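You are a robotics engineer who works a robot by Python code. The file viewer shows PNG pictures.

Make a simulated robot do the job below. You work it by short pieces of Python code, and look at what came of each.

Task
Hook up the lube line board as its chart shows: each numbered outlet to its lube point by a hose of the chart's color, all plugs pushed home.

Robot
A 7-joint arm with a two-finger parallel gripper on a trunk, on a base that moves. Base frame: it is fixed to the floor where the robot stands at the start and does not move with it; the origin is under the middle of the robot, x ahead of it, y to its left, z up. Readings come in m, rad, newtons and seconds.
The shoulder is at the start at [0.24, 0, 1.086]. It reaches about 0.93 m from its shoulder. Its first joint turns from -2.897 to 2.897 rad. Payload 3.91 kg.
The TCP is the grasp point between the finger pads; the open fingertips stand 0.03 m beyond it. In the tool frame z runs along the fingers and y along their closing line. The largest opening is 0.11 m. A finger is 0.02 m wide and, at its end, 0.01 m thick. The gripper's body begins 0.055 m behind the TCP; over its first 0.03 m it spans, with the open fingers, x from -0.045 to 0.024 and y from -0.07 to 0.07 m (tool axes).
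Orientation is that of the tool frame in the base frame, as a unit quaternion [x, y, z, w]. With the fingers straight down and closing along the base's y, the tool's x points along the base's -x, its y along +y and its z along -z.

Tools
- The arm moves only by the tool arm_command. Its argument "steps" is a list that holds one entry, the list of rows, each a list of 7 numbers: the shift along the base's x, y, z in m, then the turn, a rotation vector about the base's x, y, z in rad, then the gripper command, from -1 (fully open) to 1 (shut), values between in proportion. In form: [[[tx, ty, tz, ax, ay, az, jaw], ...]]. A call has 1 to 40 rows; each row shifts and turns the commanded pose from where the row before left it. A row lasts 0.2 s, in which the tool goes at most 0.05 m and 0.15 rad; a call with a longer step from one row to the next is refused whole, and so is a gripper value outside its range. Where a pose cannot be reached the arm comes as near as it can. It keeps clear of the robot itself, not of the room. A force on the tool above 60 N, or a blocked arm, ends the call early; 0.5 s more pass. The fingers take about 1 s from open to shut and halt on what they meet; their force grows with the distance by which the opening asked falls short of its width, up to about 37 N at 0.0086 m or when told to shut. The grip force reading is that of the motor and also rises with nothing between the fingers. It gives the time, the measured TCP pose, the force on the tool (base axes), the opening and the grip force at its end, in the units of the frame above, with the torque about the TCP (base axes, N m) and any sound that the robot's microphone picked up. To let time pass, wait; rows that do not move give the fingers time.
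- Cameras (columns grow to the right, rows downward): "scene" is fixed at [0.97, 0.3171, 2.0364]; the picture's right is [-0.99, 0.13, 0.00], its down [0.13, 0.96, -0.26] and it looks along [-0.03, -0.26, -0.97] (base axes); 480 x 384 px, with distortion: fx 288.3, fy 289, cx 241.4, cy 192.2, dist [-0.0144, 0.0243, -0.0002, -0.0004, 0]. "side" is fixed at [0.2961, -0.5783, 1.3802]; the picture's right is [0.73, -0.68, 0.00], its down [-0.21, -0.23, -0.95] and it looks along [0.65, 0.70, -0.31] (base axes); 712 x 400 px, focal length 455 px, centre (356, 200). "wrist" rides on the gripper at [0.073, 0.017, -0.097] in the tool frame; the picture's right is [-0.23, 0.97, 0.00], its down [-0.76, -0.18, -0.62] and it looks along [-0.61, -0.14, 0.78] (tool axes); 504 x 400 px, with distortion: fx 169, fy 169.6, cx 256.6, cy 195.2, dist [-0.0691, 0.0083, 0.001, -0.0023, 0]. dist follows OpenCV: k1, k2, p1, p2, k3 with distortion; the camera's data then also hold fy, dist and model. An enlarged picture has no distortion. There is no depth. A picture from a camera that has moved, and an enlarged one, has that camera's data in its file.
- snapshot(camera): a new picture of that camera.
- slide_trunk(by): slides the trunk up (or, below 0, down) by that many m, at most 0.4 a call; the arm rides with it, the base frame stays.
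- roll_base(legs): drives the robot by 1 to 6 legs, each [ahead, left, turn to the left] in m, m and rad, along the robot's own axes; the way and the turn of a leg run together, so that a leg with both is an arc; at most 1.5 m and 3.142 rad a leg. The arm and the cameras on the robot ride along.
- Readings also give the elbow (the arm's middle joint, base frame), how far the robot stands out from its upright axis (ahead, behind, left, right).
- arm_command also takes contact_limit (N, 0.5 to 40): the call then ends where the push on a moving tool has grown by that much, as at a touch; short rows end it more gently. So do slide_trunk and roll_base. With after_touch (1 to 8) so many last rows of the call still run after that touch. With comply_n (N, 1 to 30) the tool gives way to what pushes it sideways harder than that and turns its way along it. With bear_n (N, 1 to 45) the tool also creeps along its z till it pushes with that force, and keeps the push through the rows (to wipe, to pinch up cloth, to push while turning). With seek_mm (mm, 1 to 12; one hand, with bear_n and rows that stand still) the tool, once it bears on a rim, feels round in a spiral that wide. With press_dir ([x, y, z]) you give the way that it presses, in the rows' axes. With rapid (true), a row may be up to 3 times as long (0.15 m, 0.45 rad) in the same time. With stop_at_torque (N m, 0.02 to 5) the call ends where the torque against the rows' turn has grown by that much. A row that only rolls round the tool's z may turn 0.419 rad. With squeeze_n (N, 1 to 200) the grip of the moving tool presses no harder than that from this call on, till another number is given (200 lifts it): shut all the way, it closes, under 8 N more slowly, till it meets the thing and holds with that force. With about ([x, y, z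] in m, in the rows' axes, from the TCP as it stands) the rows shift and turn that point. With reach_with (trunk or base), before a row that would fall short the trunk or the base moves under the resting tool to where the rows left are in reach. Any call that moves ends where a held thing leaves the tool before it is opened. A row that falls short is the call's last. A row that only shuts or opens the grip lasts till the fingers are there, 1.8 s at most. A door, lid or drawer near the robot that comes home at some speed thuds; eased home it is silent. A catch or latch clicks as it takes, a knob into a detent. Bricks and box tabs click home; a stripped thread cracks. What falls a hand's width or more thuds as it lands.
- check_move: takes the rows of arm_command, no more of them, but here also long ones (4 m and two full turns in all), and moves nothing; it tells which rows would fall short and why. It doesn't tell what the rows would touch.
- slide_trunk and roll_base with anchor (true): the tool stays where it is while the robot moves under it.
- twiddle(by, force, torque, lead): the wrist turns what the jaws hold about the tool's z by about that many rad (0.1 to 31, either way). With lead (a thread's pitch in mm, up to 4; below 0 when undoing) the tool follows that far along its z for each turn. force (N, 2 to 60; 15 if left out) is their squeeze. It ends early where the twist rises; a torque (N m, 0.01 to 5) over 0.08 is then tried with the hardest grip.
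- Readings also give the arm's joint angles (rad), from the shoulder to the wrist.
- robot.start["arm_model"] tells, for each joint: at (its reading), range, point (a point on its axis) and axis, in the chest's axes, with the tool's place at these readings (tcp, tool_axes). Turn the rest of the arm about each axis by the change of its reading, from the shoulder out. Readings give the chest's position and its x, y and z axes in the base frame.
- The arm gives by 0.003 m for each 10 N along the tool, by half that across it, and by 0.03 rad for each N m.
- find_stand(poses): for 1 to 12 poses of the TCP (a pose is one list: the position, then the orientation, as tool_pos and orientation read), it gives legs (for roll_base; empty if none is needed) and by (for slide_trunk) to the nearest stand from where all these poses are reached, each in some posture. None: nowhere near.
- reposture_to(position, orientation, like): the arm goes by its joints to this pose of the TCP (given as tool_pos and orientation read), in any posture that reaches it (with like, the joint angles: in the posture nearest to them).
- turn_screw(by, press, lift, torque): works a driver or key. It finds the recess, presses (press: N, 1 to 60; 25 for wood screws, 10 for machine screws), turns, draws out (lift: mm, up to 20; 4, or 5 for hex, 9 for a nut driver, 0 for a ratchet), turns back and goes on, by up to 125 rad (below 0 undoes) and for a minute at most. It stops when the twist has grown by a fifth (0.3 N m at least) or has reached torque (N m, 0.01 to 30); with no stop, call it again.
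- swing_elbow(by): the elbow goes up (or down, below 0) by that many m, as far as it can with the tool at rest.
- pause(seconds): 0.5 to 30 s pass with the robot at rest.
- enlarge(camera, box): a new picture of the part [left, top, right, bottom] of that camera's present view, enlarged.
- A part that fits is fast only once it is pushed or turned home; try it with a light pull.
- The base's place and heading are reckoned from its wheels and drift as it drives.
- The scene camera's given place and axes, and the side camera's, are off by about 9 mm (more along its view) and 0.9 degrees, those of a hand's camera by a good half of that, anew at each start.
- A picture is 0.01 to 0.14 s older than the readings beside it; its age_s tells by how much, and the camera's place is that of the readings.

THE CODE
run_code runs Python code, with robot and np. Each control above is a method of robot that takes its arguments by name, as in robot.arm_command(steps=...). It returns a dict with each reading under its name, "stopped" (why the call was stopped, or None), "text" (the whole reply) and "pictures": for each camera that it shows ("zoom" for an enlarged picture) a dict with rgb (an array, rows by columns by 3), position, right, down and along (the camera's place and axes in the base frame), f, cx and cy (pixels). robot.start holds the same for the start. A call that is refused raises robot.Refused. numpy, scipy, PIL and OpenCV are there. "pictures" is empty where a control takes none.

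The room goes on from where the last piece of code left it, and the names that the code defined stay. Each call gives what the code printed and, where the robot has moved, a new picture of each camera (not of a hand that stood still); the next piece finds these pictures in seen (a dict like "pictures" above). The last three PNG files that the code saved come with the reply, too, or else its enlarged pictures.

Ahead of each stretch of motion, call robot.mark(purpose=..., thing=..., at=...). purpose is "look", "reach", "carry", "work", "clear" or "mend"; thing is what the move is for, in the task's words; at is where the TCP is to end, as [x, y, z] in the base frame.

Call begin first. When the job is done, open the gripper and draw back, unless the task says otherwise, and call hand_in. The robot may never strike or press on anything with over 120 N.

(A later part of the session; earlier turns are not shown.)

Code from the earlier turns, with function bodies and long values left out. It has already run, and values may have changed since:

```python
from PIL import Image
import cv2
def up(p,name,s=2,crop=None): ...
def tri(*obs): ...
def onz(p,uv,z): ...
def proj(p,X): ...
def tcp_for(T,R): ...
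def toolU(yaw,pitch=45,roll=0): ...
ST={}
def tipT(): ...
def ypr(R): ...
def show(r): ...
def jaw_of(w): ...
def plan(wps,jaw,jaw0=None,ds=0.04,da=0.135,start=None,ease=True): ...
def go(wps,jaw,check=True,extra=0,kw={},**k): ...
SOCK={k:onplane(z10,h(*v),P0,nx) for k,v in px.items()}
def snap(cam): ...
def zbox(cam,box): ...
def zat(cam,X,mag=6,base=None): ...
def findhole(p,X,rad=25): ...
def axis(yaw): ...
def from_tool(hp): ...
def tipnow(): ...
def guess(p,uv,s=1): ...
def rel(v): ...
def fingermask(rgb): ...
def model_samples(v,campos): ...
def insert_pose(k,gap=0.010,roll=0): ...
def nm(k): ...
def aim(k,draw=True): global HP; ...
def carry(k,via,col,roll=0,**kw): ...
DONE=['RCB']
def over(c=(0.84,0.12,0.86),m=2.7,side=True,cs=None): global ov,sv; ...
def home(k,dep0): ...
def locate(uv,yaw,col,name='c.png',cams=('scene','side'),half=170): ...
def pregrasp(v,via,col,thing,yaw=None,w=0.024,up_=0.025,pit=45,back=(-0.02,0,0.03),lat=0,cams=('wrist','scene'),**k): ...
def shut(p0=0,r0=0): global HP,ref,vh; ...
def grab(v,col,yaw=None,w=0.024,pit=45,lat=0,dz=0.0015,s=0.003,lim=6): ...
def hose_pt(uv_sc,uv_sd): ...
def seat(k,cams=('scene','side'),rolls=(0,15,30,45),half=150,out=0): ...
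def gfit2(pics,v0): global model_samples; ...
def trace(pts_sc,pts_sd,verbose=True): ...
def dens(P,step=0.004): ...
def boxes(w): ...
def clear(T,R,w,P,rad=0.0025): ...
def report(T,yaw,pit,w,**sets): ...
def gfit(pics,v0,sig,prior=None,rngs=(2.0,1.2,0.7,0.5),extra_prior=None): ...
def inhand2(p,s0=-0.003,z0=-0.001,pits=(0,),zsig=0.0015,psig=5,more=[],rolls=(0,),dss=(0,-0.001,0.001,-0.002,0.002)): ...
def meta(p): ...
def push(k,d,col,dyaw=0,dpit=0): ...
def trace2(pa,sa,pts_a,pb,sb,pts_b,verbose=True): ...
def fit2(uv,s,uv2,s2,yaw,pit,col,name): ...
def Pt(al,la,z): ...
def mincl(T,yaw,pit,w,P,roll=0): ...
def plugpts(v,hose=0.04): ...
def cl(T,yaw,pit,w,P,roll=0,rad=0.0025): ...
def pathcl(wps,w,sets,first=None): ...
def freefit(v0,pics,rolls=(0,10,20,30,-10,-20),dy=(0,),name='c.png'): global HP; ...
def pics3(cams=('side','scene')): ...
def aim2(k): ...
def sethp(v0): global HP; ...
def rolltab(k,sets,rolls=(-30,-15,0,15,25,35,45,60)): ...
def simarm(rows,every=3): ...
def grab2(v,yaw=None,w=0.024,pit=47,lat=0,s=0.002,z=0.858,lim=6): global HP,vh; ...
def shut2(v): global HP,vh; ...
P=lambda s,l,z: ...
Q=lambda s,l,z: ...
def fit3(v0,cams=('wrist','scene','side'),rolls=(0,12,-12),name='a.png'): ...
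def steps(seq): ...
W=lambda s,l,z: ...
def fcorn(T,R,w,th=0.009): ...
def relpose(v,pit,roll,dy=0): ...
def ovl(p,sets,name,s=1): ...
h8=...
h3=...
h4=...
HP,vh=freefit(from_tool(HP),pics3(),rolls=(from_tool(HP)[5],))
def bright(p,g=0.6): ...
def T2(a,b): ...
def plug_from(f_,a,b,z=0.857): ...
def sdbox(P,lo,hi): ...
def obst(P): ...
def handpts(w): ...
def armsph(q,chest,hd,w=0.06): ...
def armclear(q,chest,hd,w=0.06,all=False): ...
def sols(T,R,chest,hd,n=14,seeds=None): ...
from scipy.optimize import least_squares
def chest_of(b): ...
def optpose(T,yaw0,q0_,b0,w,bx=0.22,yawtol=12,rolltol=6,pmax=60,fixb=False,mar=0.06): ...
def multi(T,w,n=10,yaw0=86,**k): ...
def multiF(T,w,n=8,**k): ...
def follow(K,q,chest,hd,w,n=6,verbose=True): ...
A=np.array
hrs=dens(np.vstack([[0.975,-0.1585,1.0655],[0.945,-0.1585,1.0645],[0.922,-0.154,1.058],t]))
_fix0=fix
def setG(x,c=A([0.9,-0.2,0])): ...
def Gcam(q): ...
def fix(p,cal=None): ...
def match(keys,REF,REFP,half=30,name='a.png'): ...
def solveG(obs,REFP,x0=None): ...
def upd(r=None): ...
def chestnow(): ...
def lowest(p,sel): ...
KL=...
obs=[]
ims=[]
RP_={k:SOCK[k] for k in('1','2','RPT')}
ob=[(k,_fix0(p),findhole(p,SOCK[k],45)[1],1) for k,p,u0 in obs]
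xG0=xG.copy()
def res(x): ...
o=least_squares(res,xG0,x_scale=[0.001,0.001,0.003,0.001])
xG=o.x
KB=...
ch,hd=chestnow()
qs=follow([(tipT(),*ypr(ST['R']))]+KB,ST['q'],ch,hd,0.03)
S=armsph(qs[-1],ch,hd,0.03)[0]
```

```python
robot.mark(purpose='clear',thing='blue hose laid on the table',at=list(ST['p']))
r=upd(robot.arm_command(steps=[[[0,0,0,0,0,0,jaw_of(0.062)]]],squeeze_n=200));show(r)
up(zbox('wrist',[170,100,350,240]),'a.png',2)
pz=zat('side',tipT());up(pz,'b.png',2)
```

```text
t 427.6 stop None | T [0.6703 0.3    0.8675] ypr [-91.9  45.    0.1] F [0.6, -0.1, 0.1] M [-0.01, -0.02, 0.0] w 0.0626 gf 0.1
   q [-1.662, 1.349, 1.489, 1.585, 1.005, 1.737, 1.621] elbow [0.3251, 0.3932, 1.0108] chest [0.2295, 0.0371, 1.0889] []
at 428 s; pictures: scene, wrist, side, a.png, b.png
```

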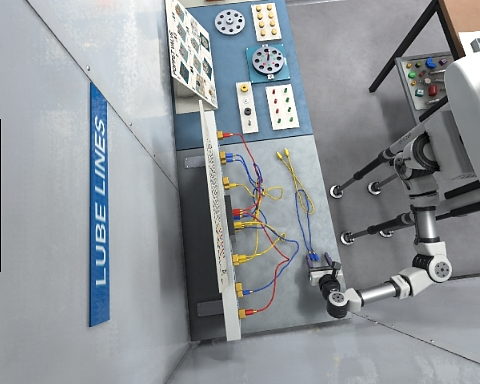

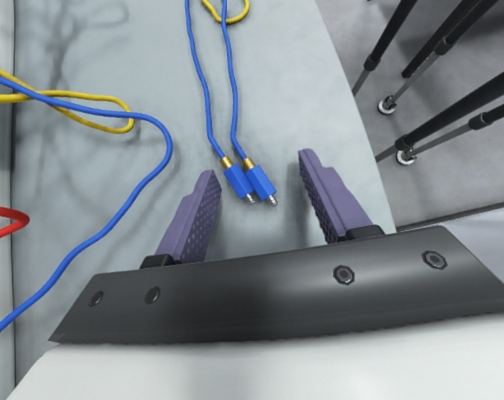

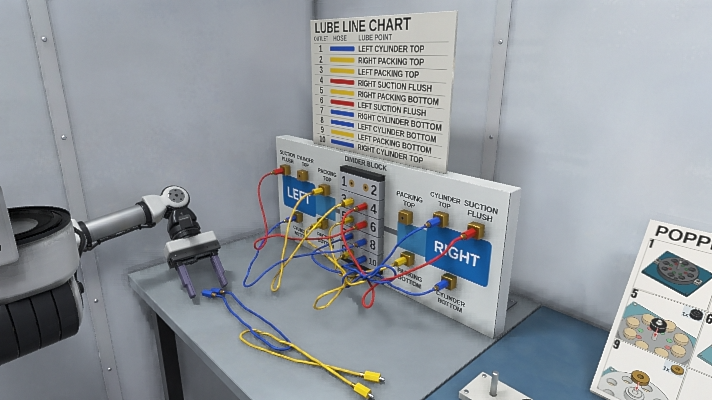

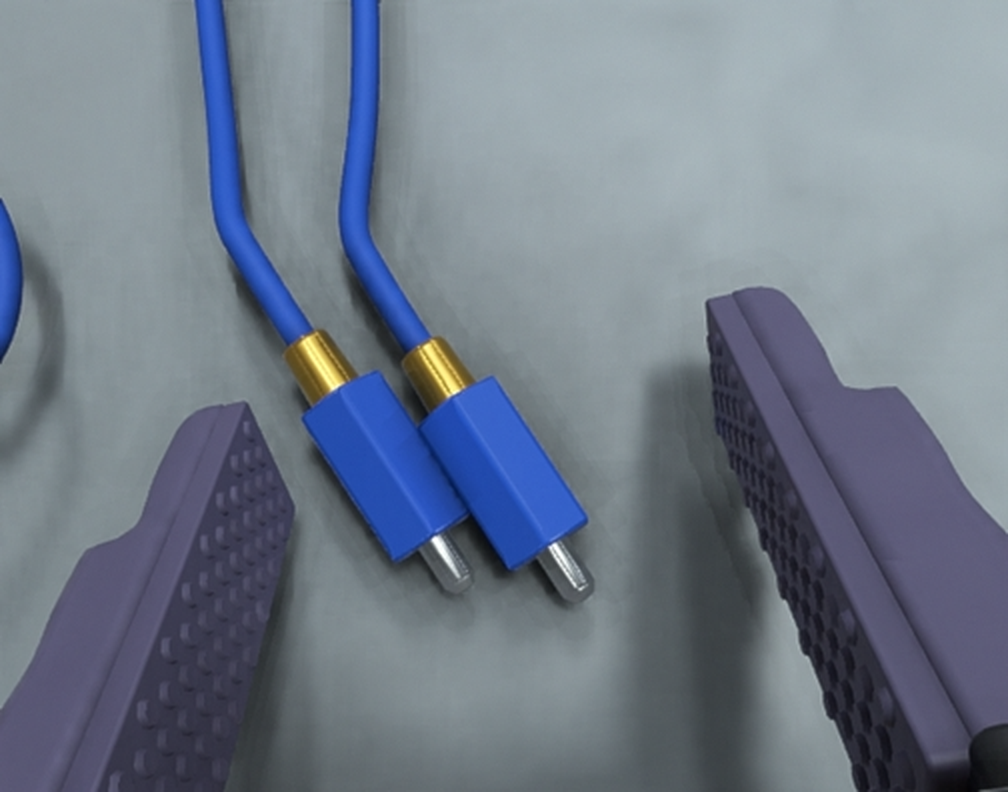

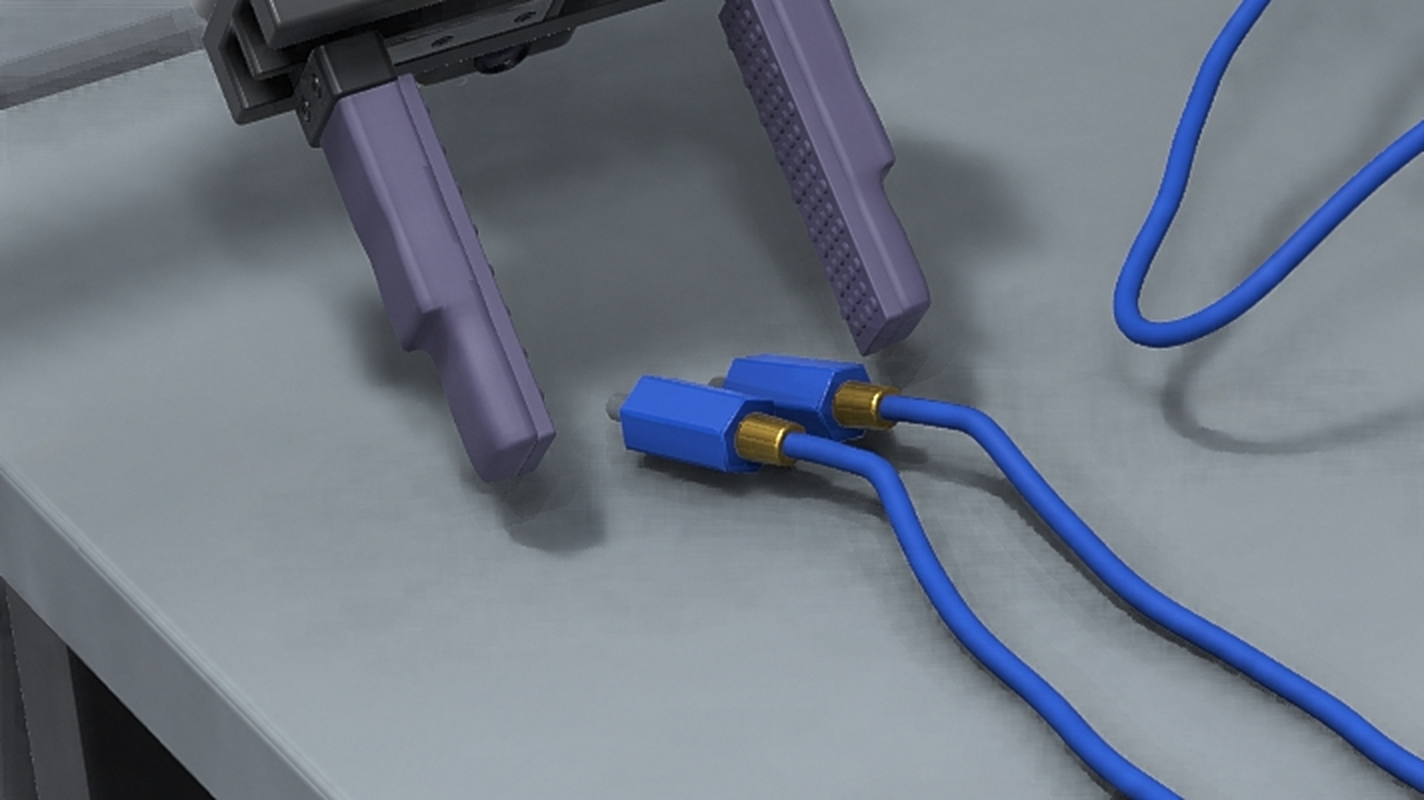

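```python
pw=zbox('wrist',[170,100,350,240]);fw=fix(pw)
def plug_from2(f_,a,b,s,z=0.857):
    A_=onz(f_,A(a)/s,z);B_=onz(f_,A(b)/s,z);d=A_-B_
    return np.r_[(A_+B_)/2,np.degrees(np.arctan2(d[1],d[0])),0,0]
B1=plug_from2(fw,(548,540),(458,400),2);B2=plug_from2(fw,(430,535),(342,395),2)
for nm_ in('B1','B2'):
    v=globals()[nm_];va=fit3(v.copy(),cams=('side','scene'),rolls=(0,),name='a.png');vb=fit3(va.copy(),cams=('wrist',),rolls=(0,),name='b.png');print('  wrist-fixed',((vb-va)[:3]*1000).round(1));globals()[nm_]=va
pc=zbox('scene',[230,130,380,290]);fc=fix(pc)
YA=plug_from2(fc,(464,109),(473,143),2.4);YB_=plug_from2(fc,(416,132),(434,163),2.4)
YA=fit3(YA,cams=('side','scene'),rolls=(0,15,-15),name='c.png');YB_=fit3(YB_,cams=('side','scene'),rolls=(0,15,-15),name='b.png')
```

```text
fit [  0.6705   0.3087   0.8573 108.9599  -0.1402 -13.7308] rel [ -8.7  -0.1 -10.3] 0.64 147
fit [  0.6708   0.3087   0.8583 110.4304  -6.735  -32.7902] rel [-8.7  0.2 -9.2] 0.48 56
  wrist-fixed [ 0.2 -0.   1. ]
fit [  0.6883   0.304    0.8575 107.9045  -4.264    5.8965] rel [ -4.7  17.9 -10.1] 0.5 143
fit [  0.6884   0.3035   0.8594 109.3693 -13.9706  19.3986] rel [-4.1 17.9 -8.2] 0.65 63
  wrist-fixed [ 0.1 -0.5  1.9]
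fit [  0.7165  -0.1476   0.8568 -82.9181  -0.4413   1.9522] rel [445.8  61.1 -10.7] 0.44 175
fit [  0.7506  -0.1354   0.8575 -61.9709   1.5441   2.8476] rel [432.4  94.9 -10.1] 0.49 178
at 428 s; pictures: a.png, c.png, b.png
```

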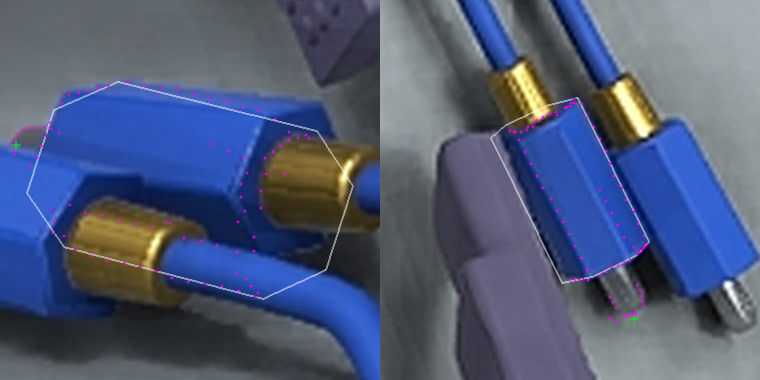

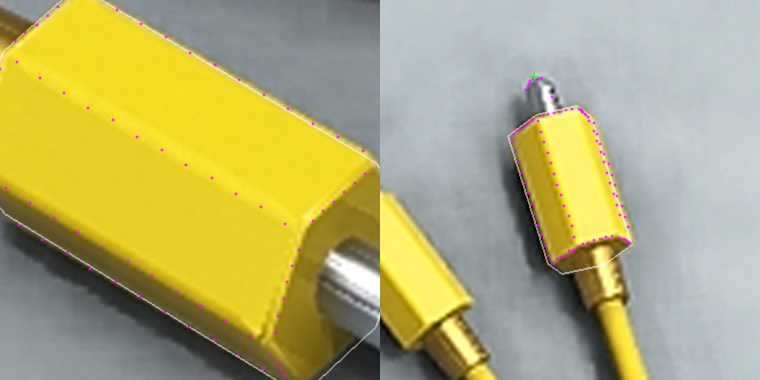

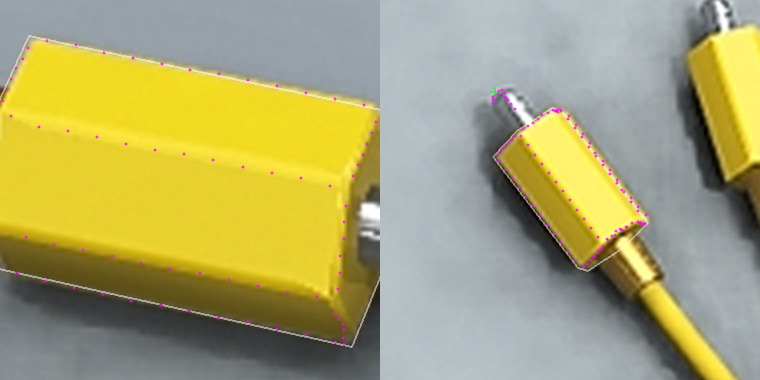

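```python
yaw=YA[3];pit=45
T=np.r_[YA[:2],0.858]+axis(yaw)*0.002;Rg=toolU(yaw,pit);Tp=T-Rg[:,2]*0.026
wps=[(A([0.668,0.292,0.90]),-92,45),(A([0.675,0.12,0.94]),-89,45),(A([0.70,-0.07,0.915]),-85,45),(Tp,yaw,pit)]
hyl=dens(A([(0.85,0.03,0.925),(0.81,0.005,0.905),(0.77,0.005,0.895),(0.765,0.03,0.89),(0.785,0.05,0.89),(0.83,0.035,0.91)]))
pathcl(wps,0.05,dict(h8=h8,h3=h3,hyl=hyl))
ch,hd=chestnow();follow([(tipT(),*ypr(ST['R']))]+wps,ST['q'],ch,hd,0.03)
robot.mark(purpose='reach',thing='yellow hose plug for outlet 2',at=list(tcp_for(T,Rg)))
rows=plan(wps,jaw_of(0.024),ds=0.04)
for row in rows[:3]:row[6]=jaw_of(0.062)
c=robot.check_move(steps=[rows]);print(c['text'][:200])
if 'every row is in reach' in c['text']:
    r=upd(robot.arm_command(steps=[rows]));show(r)
    YA=fit3(YA.copy(),cams=('wrist','side','scene'),rolls=(0,),name='a.png')
```

```text
h8 39.6 tipL [  0.67    0.3     0.868 -91.92   45.045   0.078]
h3 92.1 tipL [  0.671   0.2     0.933 -90.542  45.      0.   ]
hyl 50.3 tipL [  0.691  -0.015   0.927 -86.354  45.      0.   ]
[  0.668   0.292   0.9   -92.     45.      0.   ] min 124 ('plugs', 'hand') q [-1.67  1.38  1.45  1.63  0.96  1.75  1.56] elb [0.32 0.39 1.03] wr [0.67 0.46 1.07] 
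[  0.675   0.12    0.94  -89.     45.      0.   ] min 123 ('plugs', 'hand') q [-1.63  1.41  1.43  2.08  0.94  1.43  1.12] elb [0.33 0.39 1.04] wr [0.67 0.29 1.11] 
[  0.7    -0.07    0.915 -85.     45.      0.   ] min 99 ('plugs', 'wrist') q [-1.29  1.46  1.54  2.29  1.21  0.99  0.62] elb [0.46 0.37 1.05] wr [0.69 0.1  1.08] 
[  0.714  -0.131   0.876 -82.918  45.      0.   ] min 87 ('plugs', 'wrist') q [-1.11  1.46  1.66  2.27  1.42  0.83  0.42] elb [0.51 0.35 1.05] wr [0.69 0.03 1.04] 
every row is in reach
t 430.6 stop None | T [ 0.7215 -0.1341  0.8761] ypr [-83.1  44.7   0. ] F [0.2, 0.5, 0.2] M [-0.02, -0.01, -0.01] w 0.0234 gf 0.1
   q [-1.093, 1.471, 1.653, 2.244, 1.401, 0.836, 0.433] elbow [0.5189, 0.3434, 1.0515] chest [0.2295, 0.0371, 1.0891] []
fit [  0.7166  -0.1476   0.8568 -81.5611  -1.4577  -1.1526] rel [ 12.8  -6.5 -19.3] 0.61 211
at 431 s; pictures: scene, wrist, side, a.png
```

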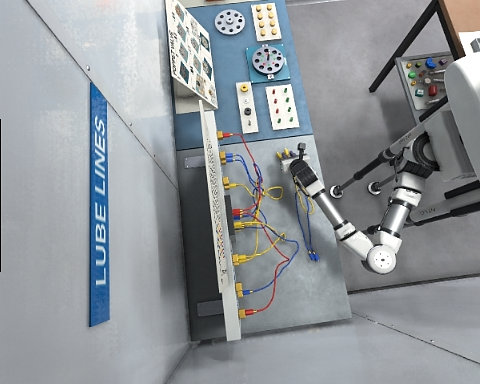

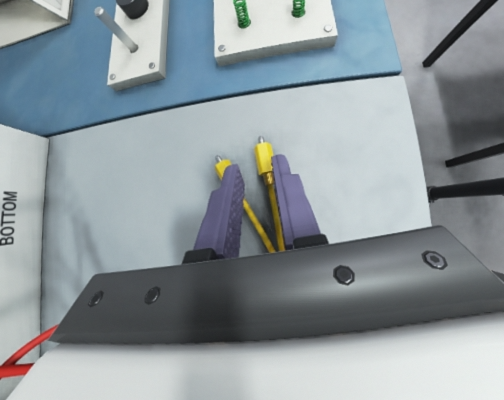

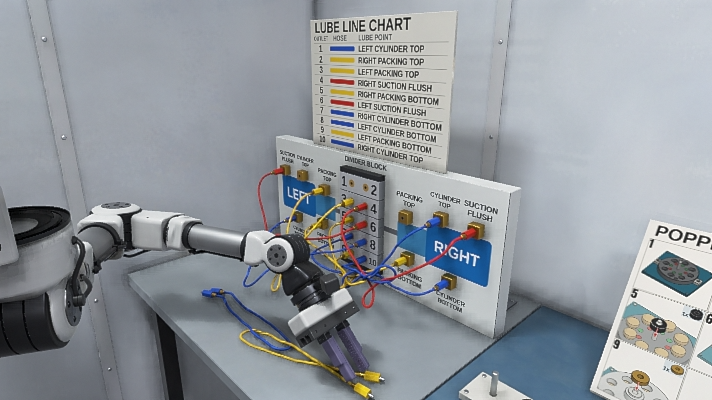

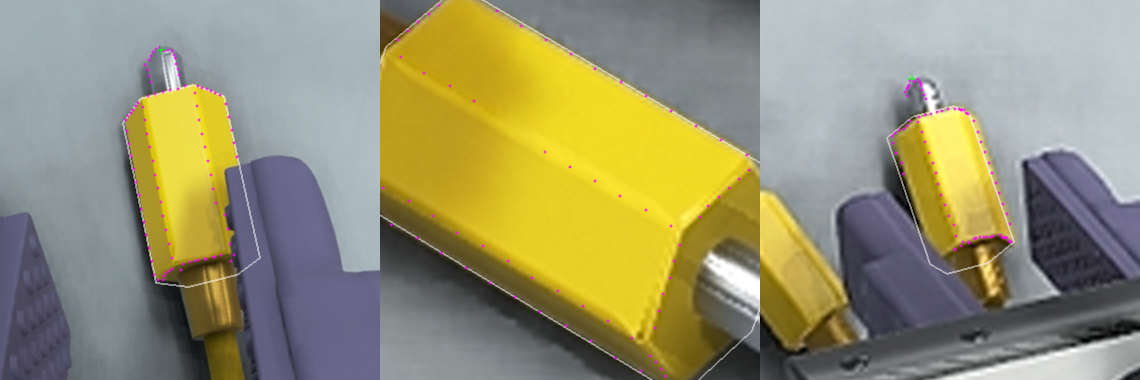

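```python
YA=fit3(YA.copy(),cams=('wrist',),rolls=(0,),name='a.png');YA[2]=0.857
ok=grab2(YA,yaw=-82.5,w=0.024,pit=45,lat=0,s=0.002,z=0.8583);print(ok);print(insert_pose('2'))
```

```text
fit [  0.7166  -0.1478   0.8564 -80.9982  -1.7116  -1.7254] rel [ 13.   -6.5 -19.7] 0.72 67
t 432.0 stop None | T [ 0.712  -0.1483  0.8585] ypr [-82.6  45.2  -0.1] F [-0.1, 0.2, -0.2] M [0.03, 0.01, 0.03] w 0.0234 gf 0.1
   q [-1.07, 1.456, 1.71, 2.265, 1.491, 0.784, 0.368] elbow [0.5255, 0.3387, 1.0418] chest [0.2295, 0.0371, 1.0891] []
not closed; off by [-0.0048  0.0015  0.0002]
False
(array([0.9453, 0.1231, 1.0874]), np.float64(-1.3826790726064535), np.float64(34.2878045625834), 0)
at 432 s; pictures: scene, wrist, side, a.png, c.png
```

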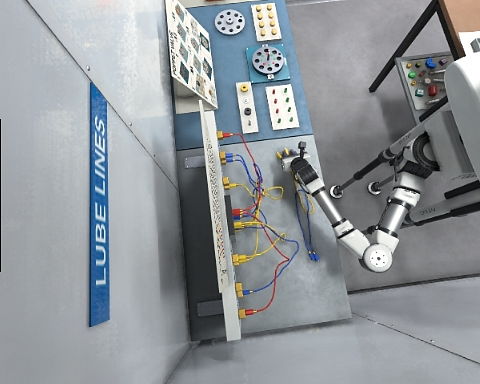

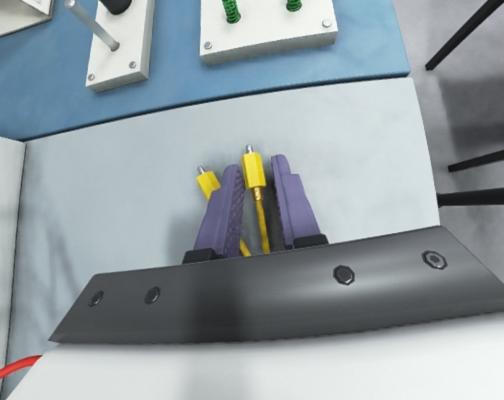

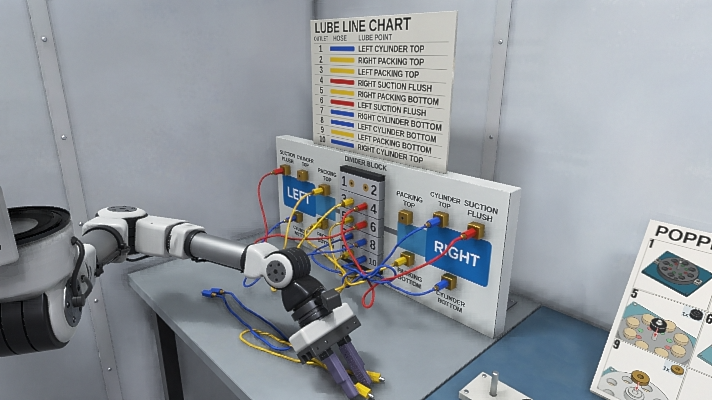

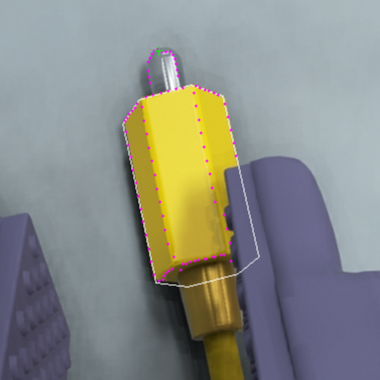

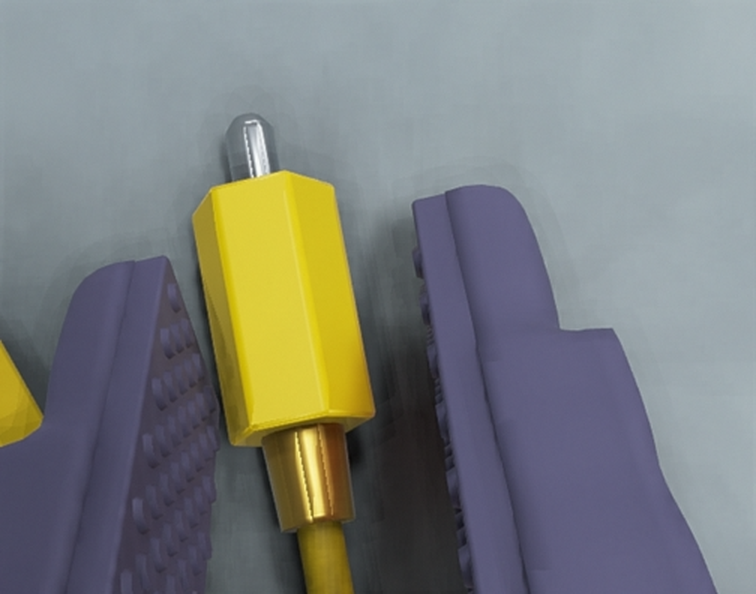

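```python
ok=shut2(YA);print(ok);print(insert_pose('2'))
```

```text
t 432.8 stop None | T [ 0.712  -0.1483  0.8586] ypr [-82.6  45.2  -0.1] F [-0.3, 0.3, 0.2] M [0.02, 0.0, 0.02] w 0.0146 gf 37.0
   q [-1.07, 1.456, 1.71, 2.265, 1.491, 0.784, 0.368] elbow [0.5255, 0.3387, 1.0418] chest [0.2295, 0.0371, 1.0891] []
fit [  0.7119  -0.148    0.8567 -83.1531  -1.2181  -1.5396] rel [-0.4 -0.  -1.9] med 0.63 147
True
(array([0.9477, 0.1233, 1.0902]), np.float64(1.0820462708054417), np.float64(46.452487656239015), 0)
at 433 s; pictures: scene, wrist, side, c.png
```

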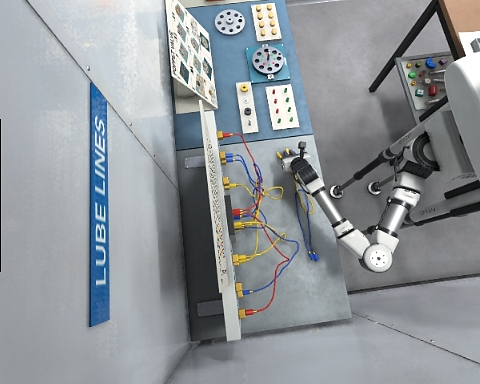

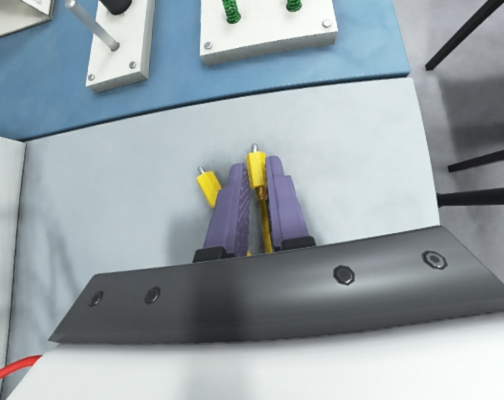

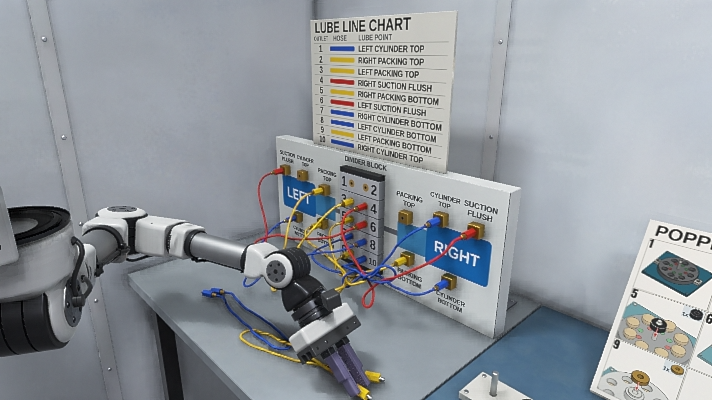

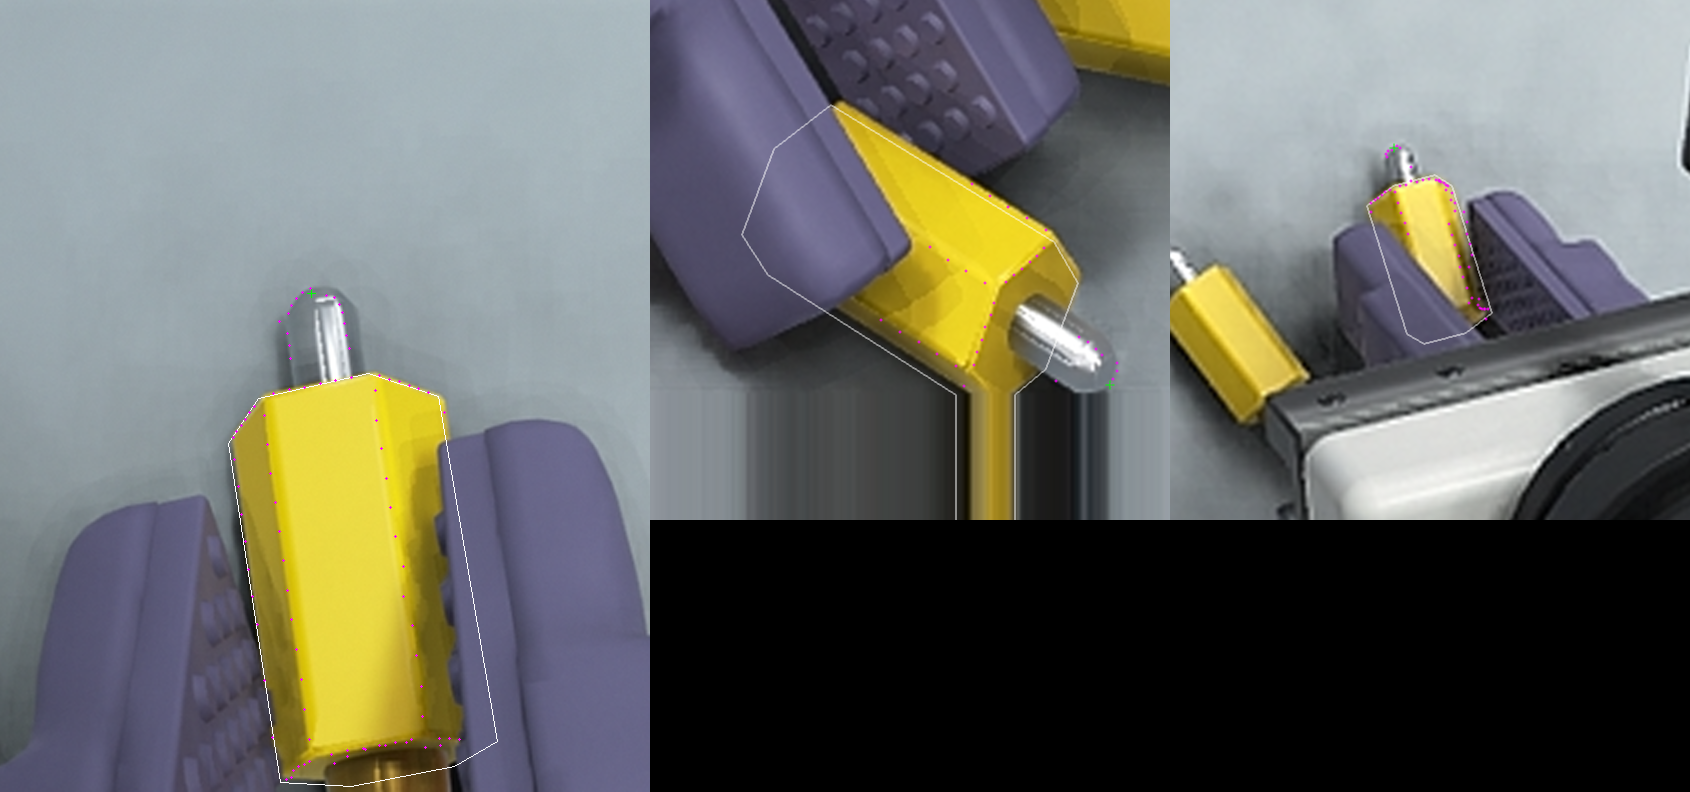

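```python
ip=insert_pose('2')
via=[(A([0.708,-0.132,0.90]),-78,45),(A([0.712,-0.05,1.0]),-50,45),(A([0.775,0.055,1.075]),-15,46),(A([0.88,0.115,1.092]),ip[1],ip[2])]
pathcl(via+[ip],0.0146,dict(h3=h3,h4=h4[:45],hyl=hyl,hrs=hrs))
ch,hd=chestnow();follow([(tipT(),*ypr(ST['R']))]+via+[ip],ST['q'],ch,hd,0.015)
d=carry('2',via,'yellow')
HP,vh=freefit(from_tool(HP),pics3(),rolls=(from_tool(HP)[5],));d=aim2('2')
```

```text
h3 48.4 tipL [ 0.948  0.123  1.09   1.082 46.452  0.   ]
h4 40.6 tipR [ 0.948  0.123  1.09   1.082 46.452  0.   ]
hyl 47.9 wrist [  0.712  -0.148   0.859 -82.569  45.233  -0.122]
hrs 111.8 housing [  0.712  -0.148   0.859 -82.569  45.233  -0.122]
[  0.708  -0.132   0.9   -78.     45.      0.   ] min 93 ('plugs', 'hand') q [-1.13  1.52  1.62  2.34  1.47  0.8   0.24] elb [0.51 0.35 1.07] wr [0.67 0.03 1.07] 
[  0.712  -0.05    1.    -50.     45.      0.   ] min 101 ('plugs', 'hand') q [-1.41  1.72  1.33  2.51  1.52  0.83 -0.32] elb [0.41 0.38 1.15] wr [0.6  0.08 1.17] 
[  0.775   0.055   1.075 -15.     46.      0.   ] min 68 ('plugs', 'hand') q [-1.52  1.92  1.18  2.4   1.63  0.96 -0.86] elb [0.37 0.37 1.23] wr [0.61 0.1  1.24] 
[ 0.88   0.115  1.092  1.082 46.452  0.   ] min 23 ('plugs', 'hand') q [-1.33  2.01  1.34  2.09  1.74  1.01 -1.01] elb [0.43 0.34 1.25] wr [0.71 0.11 1.25] 
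[ 0.948  0.123  1.09   1.082 46.452  0.   ] min 3 ('plugs', 'hand') q [-1.17  1.99  1.44  1.87  1.74  0.99 -0.91] elb [0.48 0.33 1.24] wr [0.78 0.12 1.25] 
t 436.9 stop None | T [0.9485 0.125  1.091 ] ypr [ 1.  46.1 -0.1] F [0.6, -0.3, -0.2] M [0.01, -0.01, 0.0] w 0.0146 gf 36.9
   q [-1.154, 1.883, 1.361, 1.859, 1.794, 1.101, -0.866] elbow [0.4925, 0.3413, 1.2081] chest [0.2293, 0.0375, 1.0895] []
hole-tip mm [ 9.3 -3.1 -0.7] by map [ 9.2 -1.7 -0.7] plug ypr [ 0.5 -0.4 -1.5]
fit [ 0.9473  0.1249  1.0906 -0.9561 -0.5182 -0.4666] rel [-1.2 -0.1 -0.4] med 0.8 138
hole-tip: wrist [10.3 -2.6 -2.1] map [10.1 -1.  -2.1]
at 437 s; pictures: scene, wrist, side, aim.png, c.png
```

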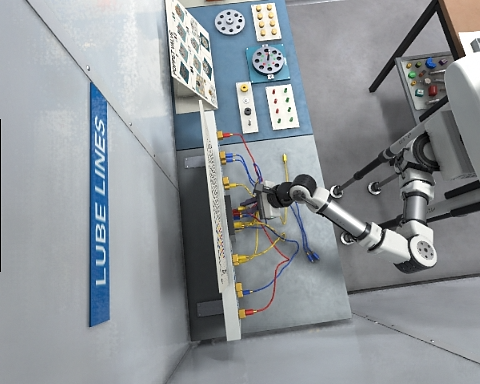

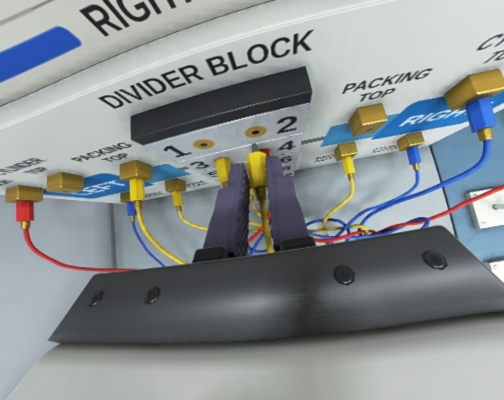

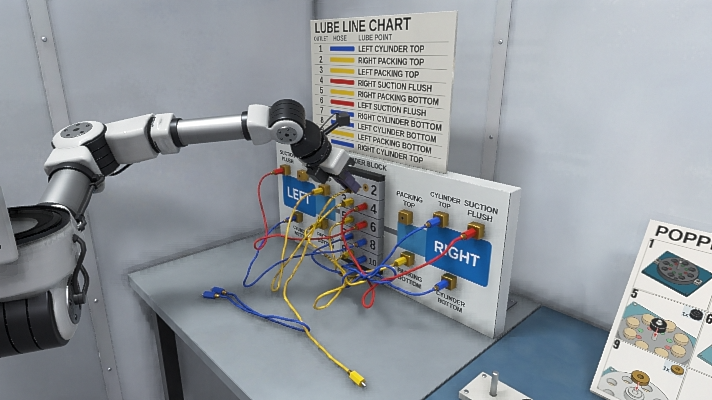

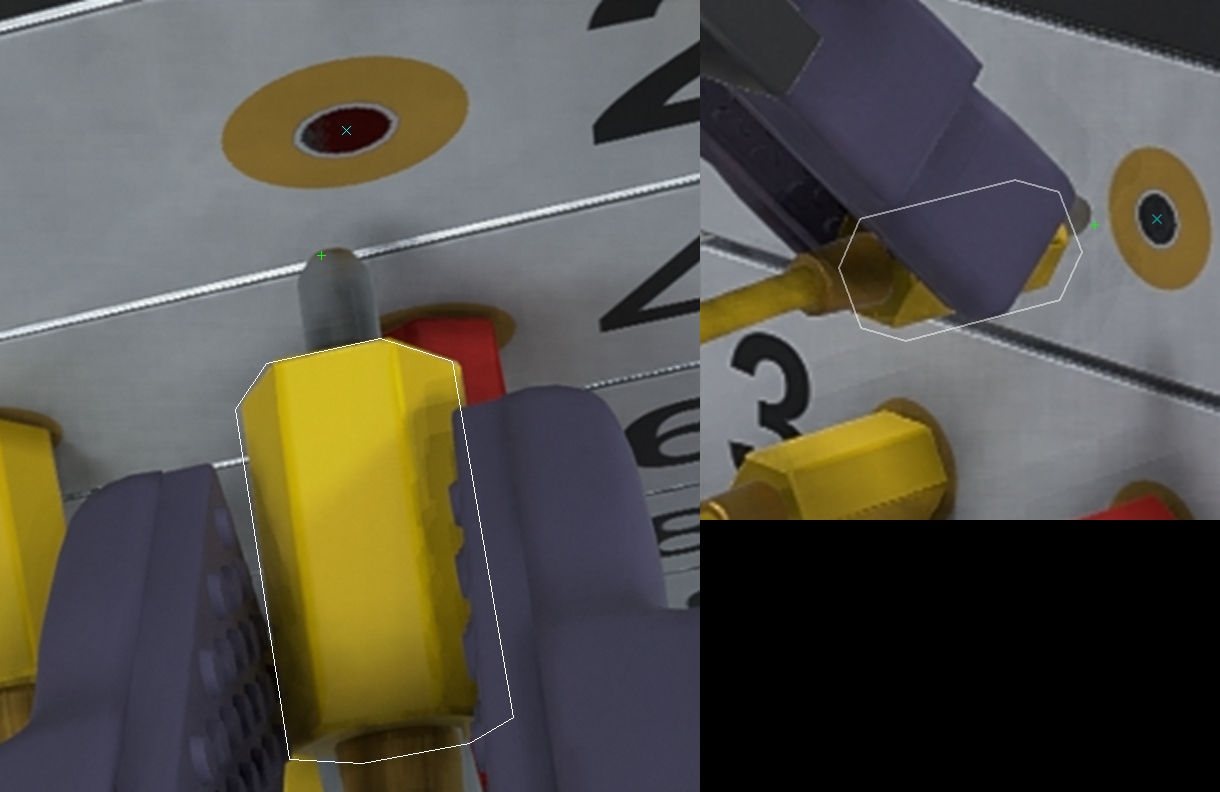

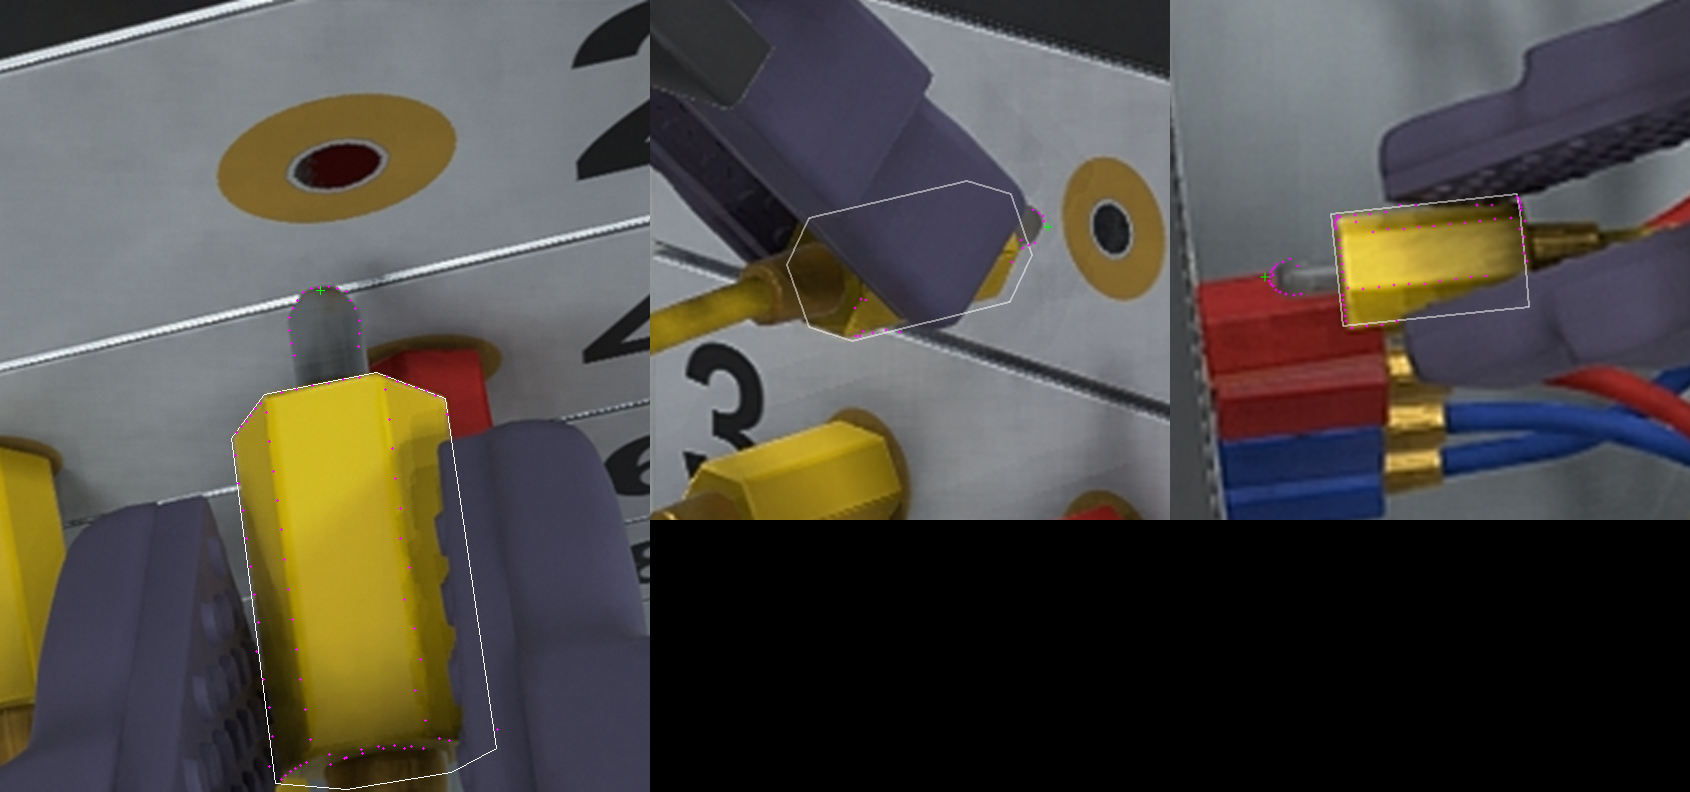

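```python
xG=xG+A([0,0.0013,0,0]);setG(xG);upd()
v0=from_tool(HP);v0[2]-=0.0007
HP,vh=freefit(v0,pics3(),rolls=(from_tool(HP)[5],));d=aim2('2')
# direct two-view check: pin tip and hole in the wrist and side pictures
p=zat('wrist',SOCK['2']);s_=zat('side',SOCK['2']);bw=findhole(p,SOCK['2'],35);bs=findhole(s_,SOCK['2'],35);X,e=tri((fix(p),bw[1]),(fix(s_),bs[1]));print('hole tri',((X-SOCK['2'])*1000).round(1),e,'d',((X-tipnow())*1000).round(1))
```

```text
fit [ 0.947   0.1261  1.0914 -1.0716 -1.2091  0.558 ] rel [-1.2 -0.4  0.4] med 0.64 155
hole-tip: wrist [10.6 -2.4 -2.6] map [10.4 -2.1 -2.7]
hole tri [ 0.1 -0.1  0.1] [0.0001, 0.0001] d [10.5 -2.3 -2.6]
at 437 s; pictures: c.png
```

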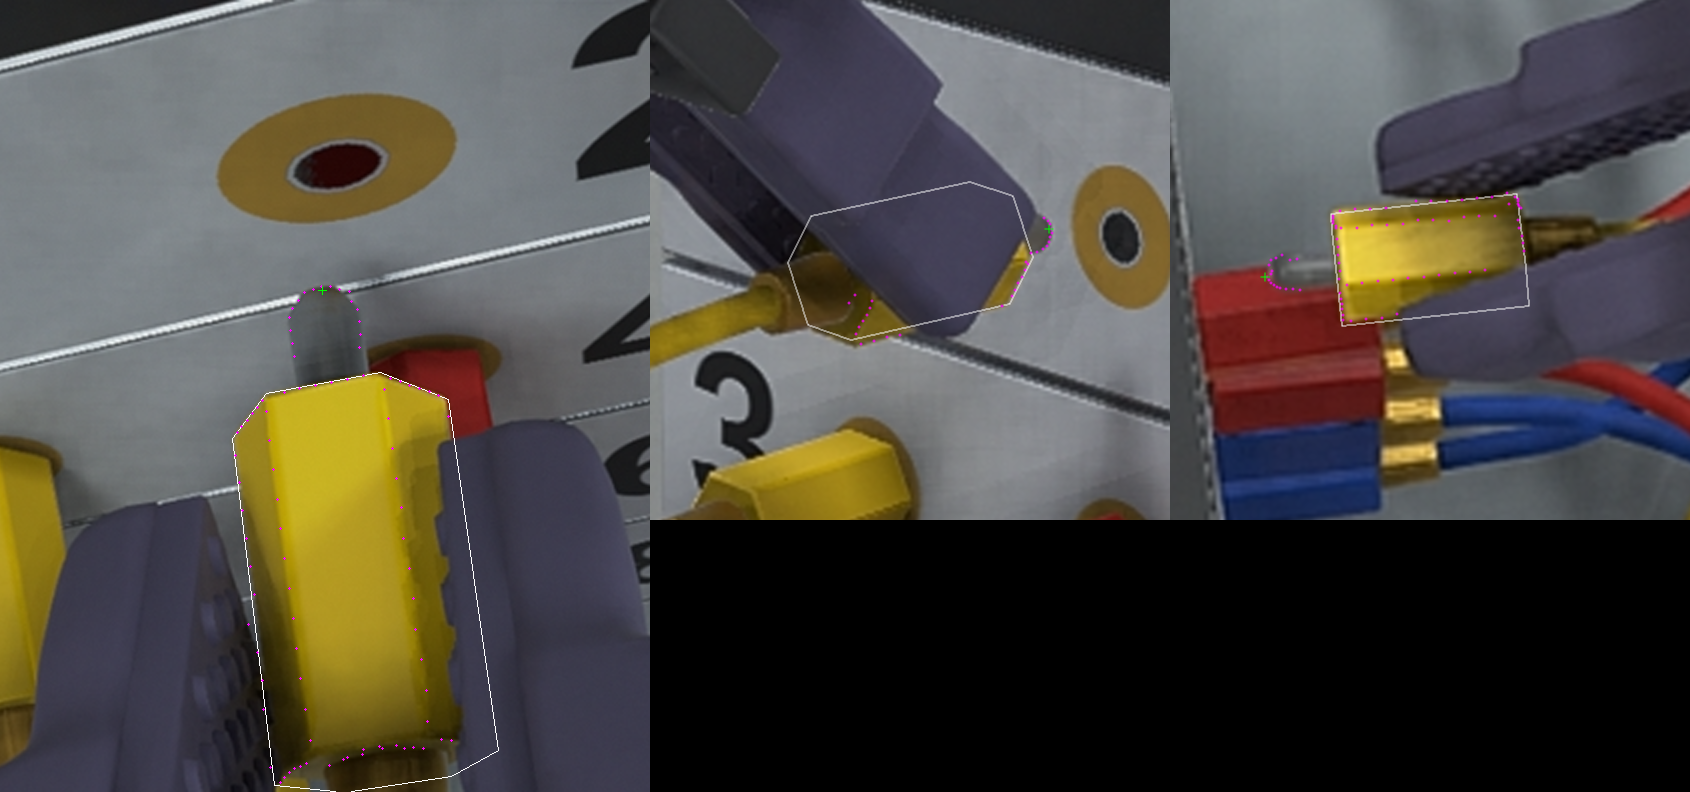

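```python
robot.mark(purpose='work',thing='push yellow hose plug home in outlet 2',at=list(ST['p']+A([0.0205,-0.002,-0.0025])))
r=upd(robot.arm_command(steps=[[[0.006,-0.0016,-0.0023,0,-0.012,0.015,1.0]]]));show(r)
d=aim2('2')
if abs(d[1])<0.002 and abs(d[2])<0.002: print(push('2',d,'yellow'))
```

```text
t 437.8 stop None | T [0.9533 0.1244 1.0901] ypr [ 2.1 47.2 -0.3] F [-1.1, -0.8, -1.1] M [0.01, -0.02, 0.01] w 0.0146 gf 37.4
   q [-1.143, 1.881, 1.374, 1.862, 1.833, 1.094, -0.909] elbow [0.4973, 0.3384, 1.2055] chest [0.2292, 0.0376, 1.0895] []
hole-tip: wrist [ 6.3 -0.1 -1.5] map [ 5.3 -0.4 -2.1]
t 439.6 stop stopped in row 4: the force on the tool changed by as much as was asked; the commanded pose now lies on the row's line, as far along as the tool got | T [0.9641 0.1236 1.0881] ypr [ 2.  46.5 -0.4] F [-3.5, 1.4, -0.4] M [0.01, 0.06, 0.0] w 0.0146 gf 36.8
   q [-1.114, 1.878, 1.386, 1.817, 1.82, 1.096, -0.887] elbow [0.5044, 0.3326, 1.2035] chest [0.2291, 0.0376, 1.0896] []
   depth 4.6
t 440.8 stop None | T [0.9675 0.1236 1.088 ] ypr [ 2.2 46.5  0.1] F [-13.5, 0.8, 2.1] M [0.01, 0.21, 0.09] w 0.0146 gf 36.9
   q [-1.096, 1.88, 1.395, 1.799, 1.827, 1.098, -0.883] elbow [0.5117, 0.3294, 1.2044] chest [0.2289, 0.0374, 1.0897] [('heard', 'snap')]
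   >> heard: snap
   depth 7.9 snap True
t 441.7 stop None | T [0.9688 0.1233 1.0885] ypr [ 2.  47.3  0. ] F [2.7, -0.5, 2.0] M [-0.02, -0.11, -0.02] w 0.0146 gf 37.2
   q [-1.107, 1.876, 1.393, 1.815, 1.843, 1.086, -0.894] elbow [0.5099, 0.3311, 1.2027] chest [0.2304, 0.0368, 1.088] []
   pull 2.7 depth 9.2
True
at 442 s; pictures: scene, wrist, side, in.png
```

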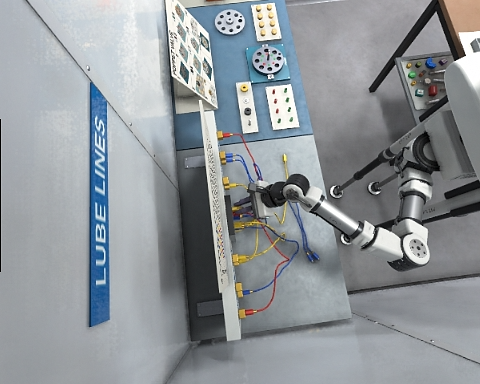

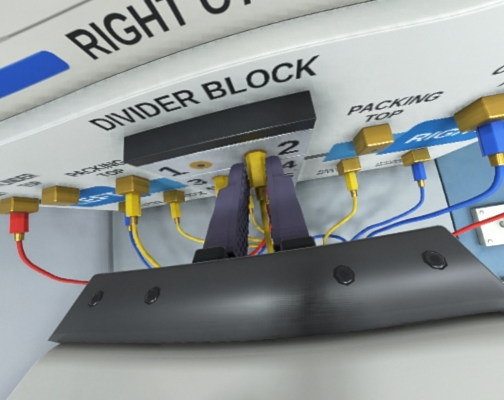

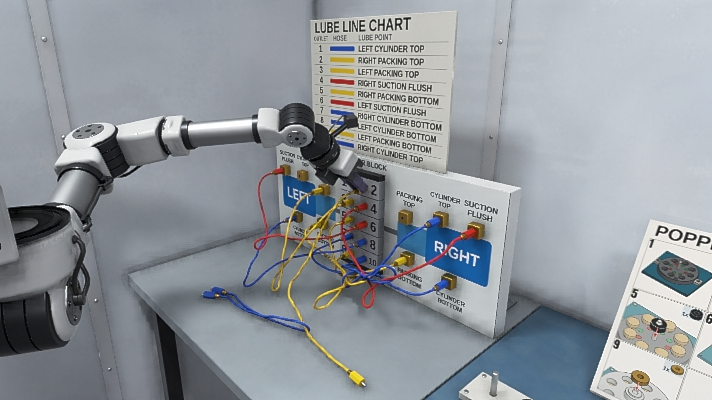

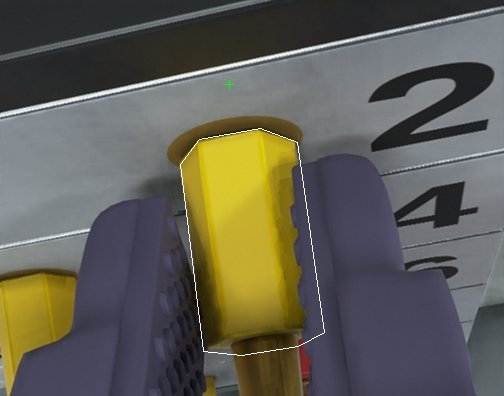

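```python
DONE.append('2')
ps=zbox('side',[190,170,430,400]);pc=zbox('scene',[225,140,345,280])
up(ps,'a.png',2.4);up(pc,'b.png',2.4)
s0=fix(snap('side'));X=onz(s0,(356,378),0.857)
YB_=fit3(np.r_[X,-88,0,0],cams=('side','scene'),rolls=(0,15,-15),name='c.png')
```

```text
fit [  0.7295  -0.1208   0.8569 -94.3448  -0.8207   4.2224] rel [-247.5 -235.8 -231.6] 0.39 183
at 442 s; pictures: a.png, b.png, c.png
```

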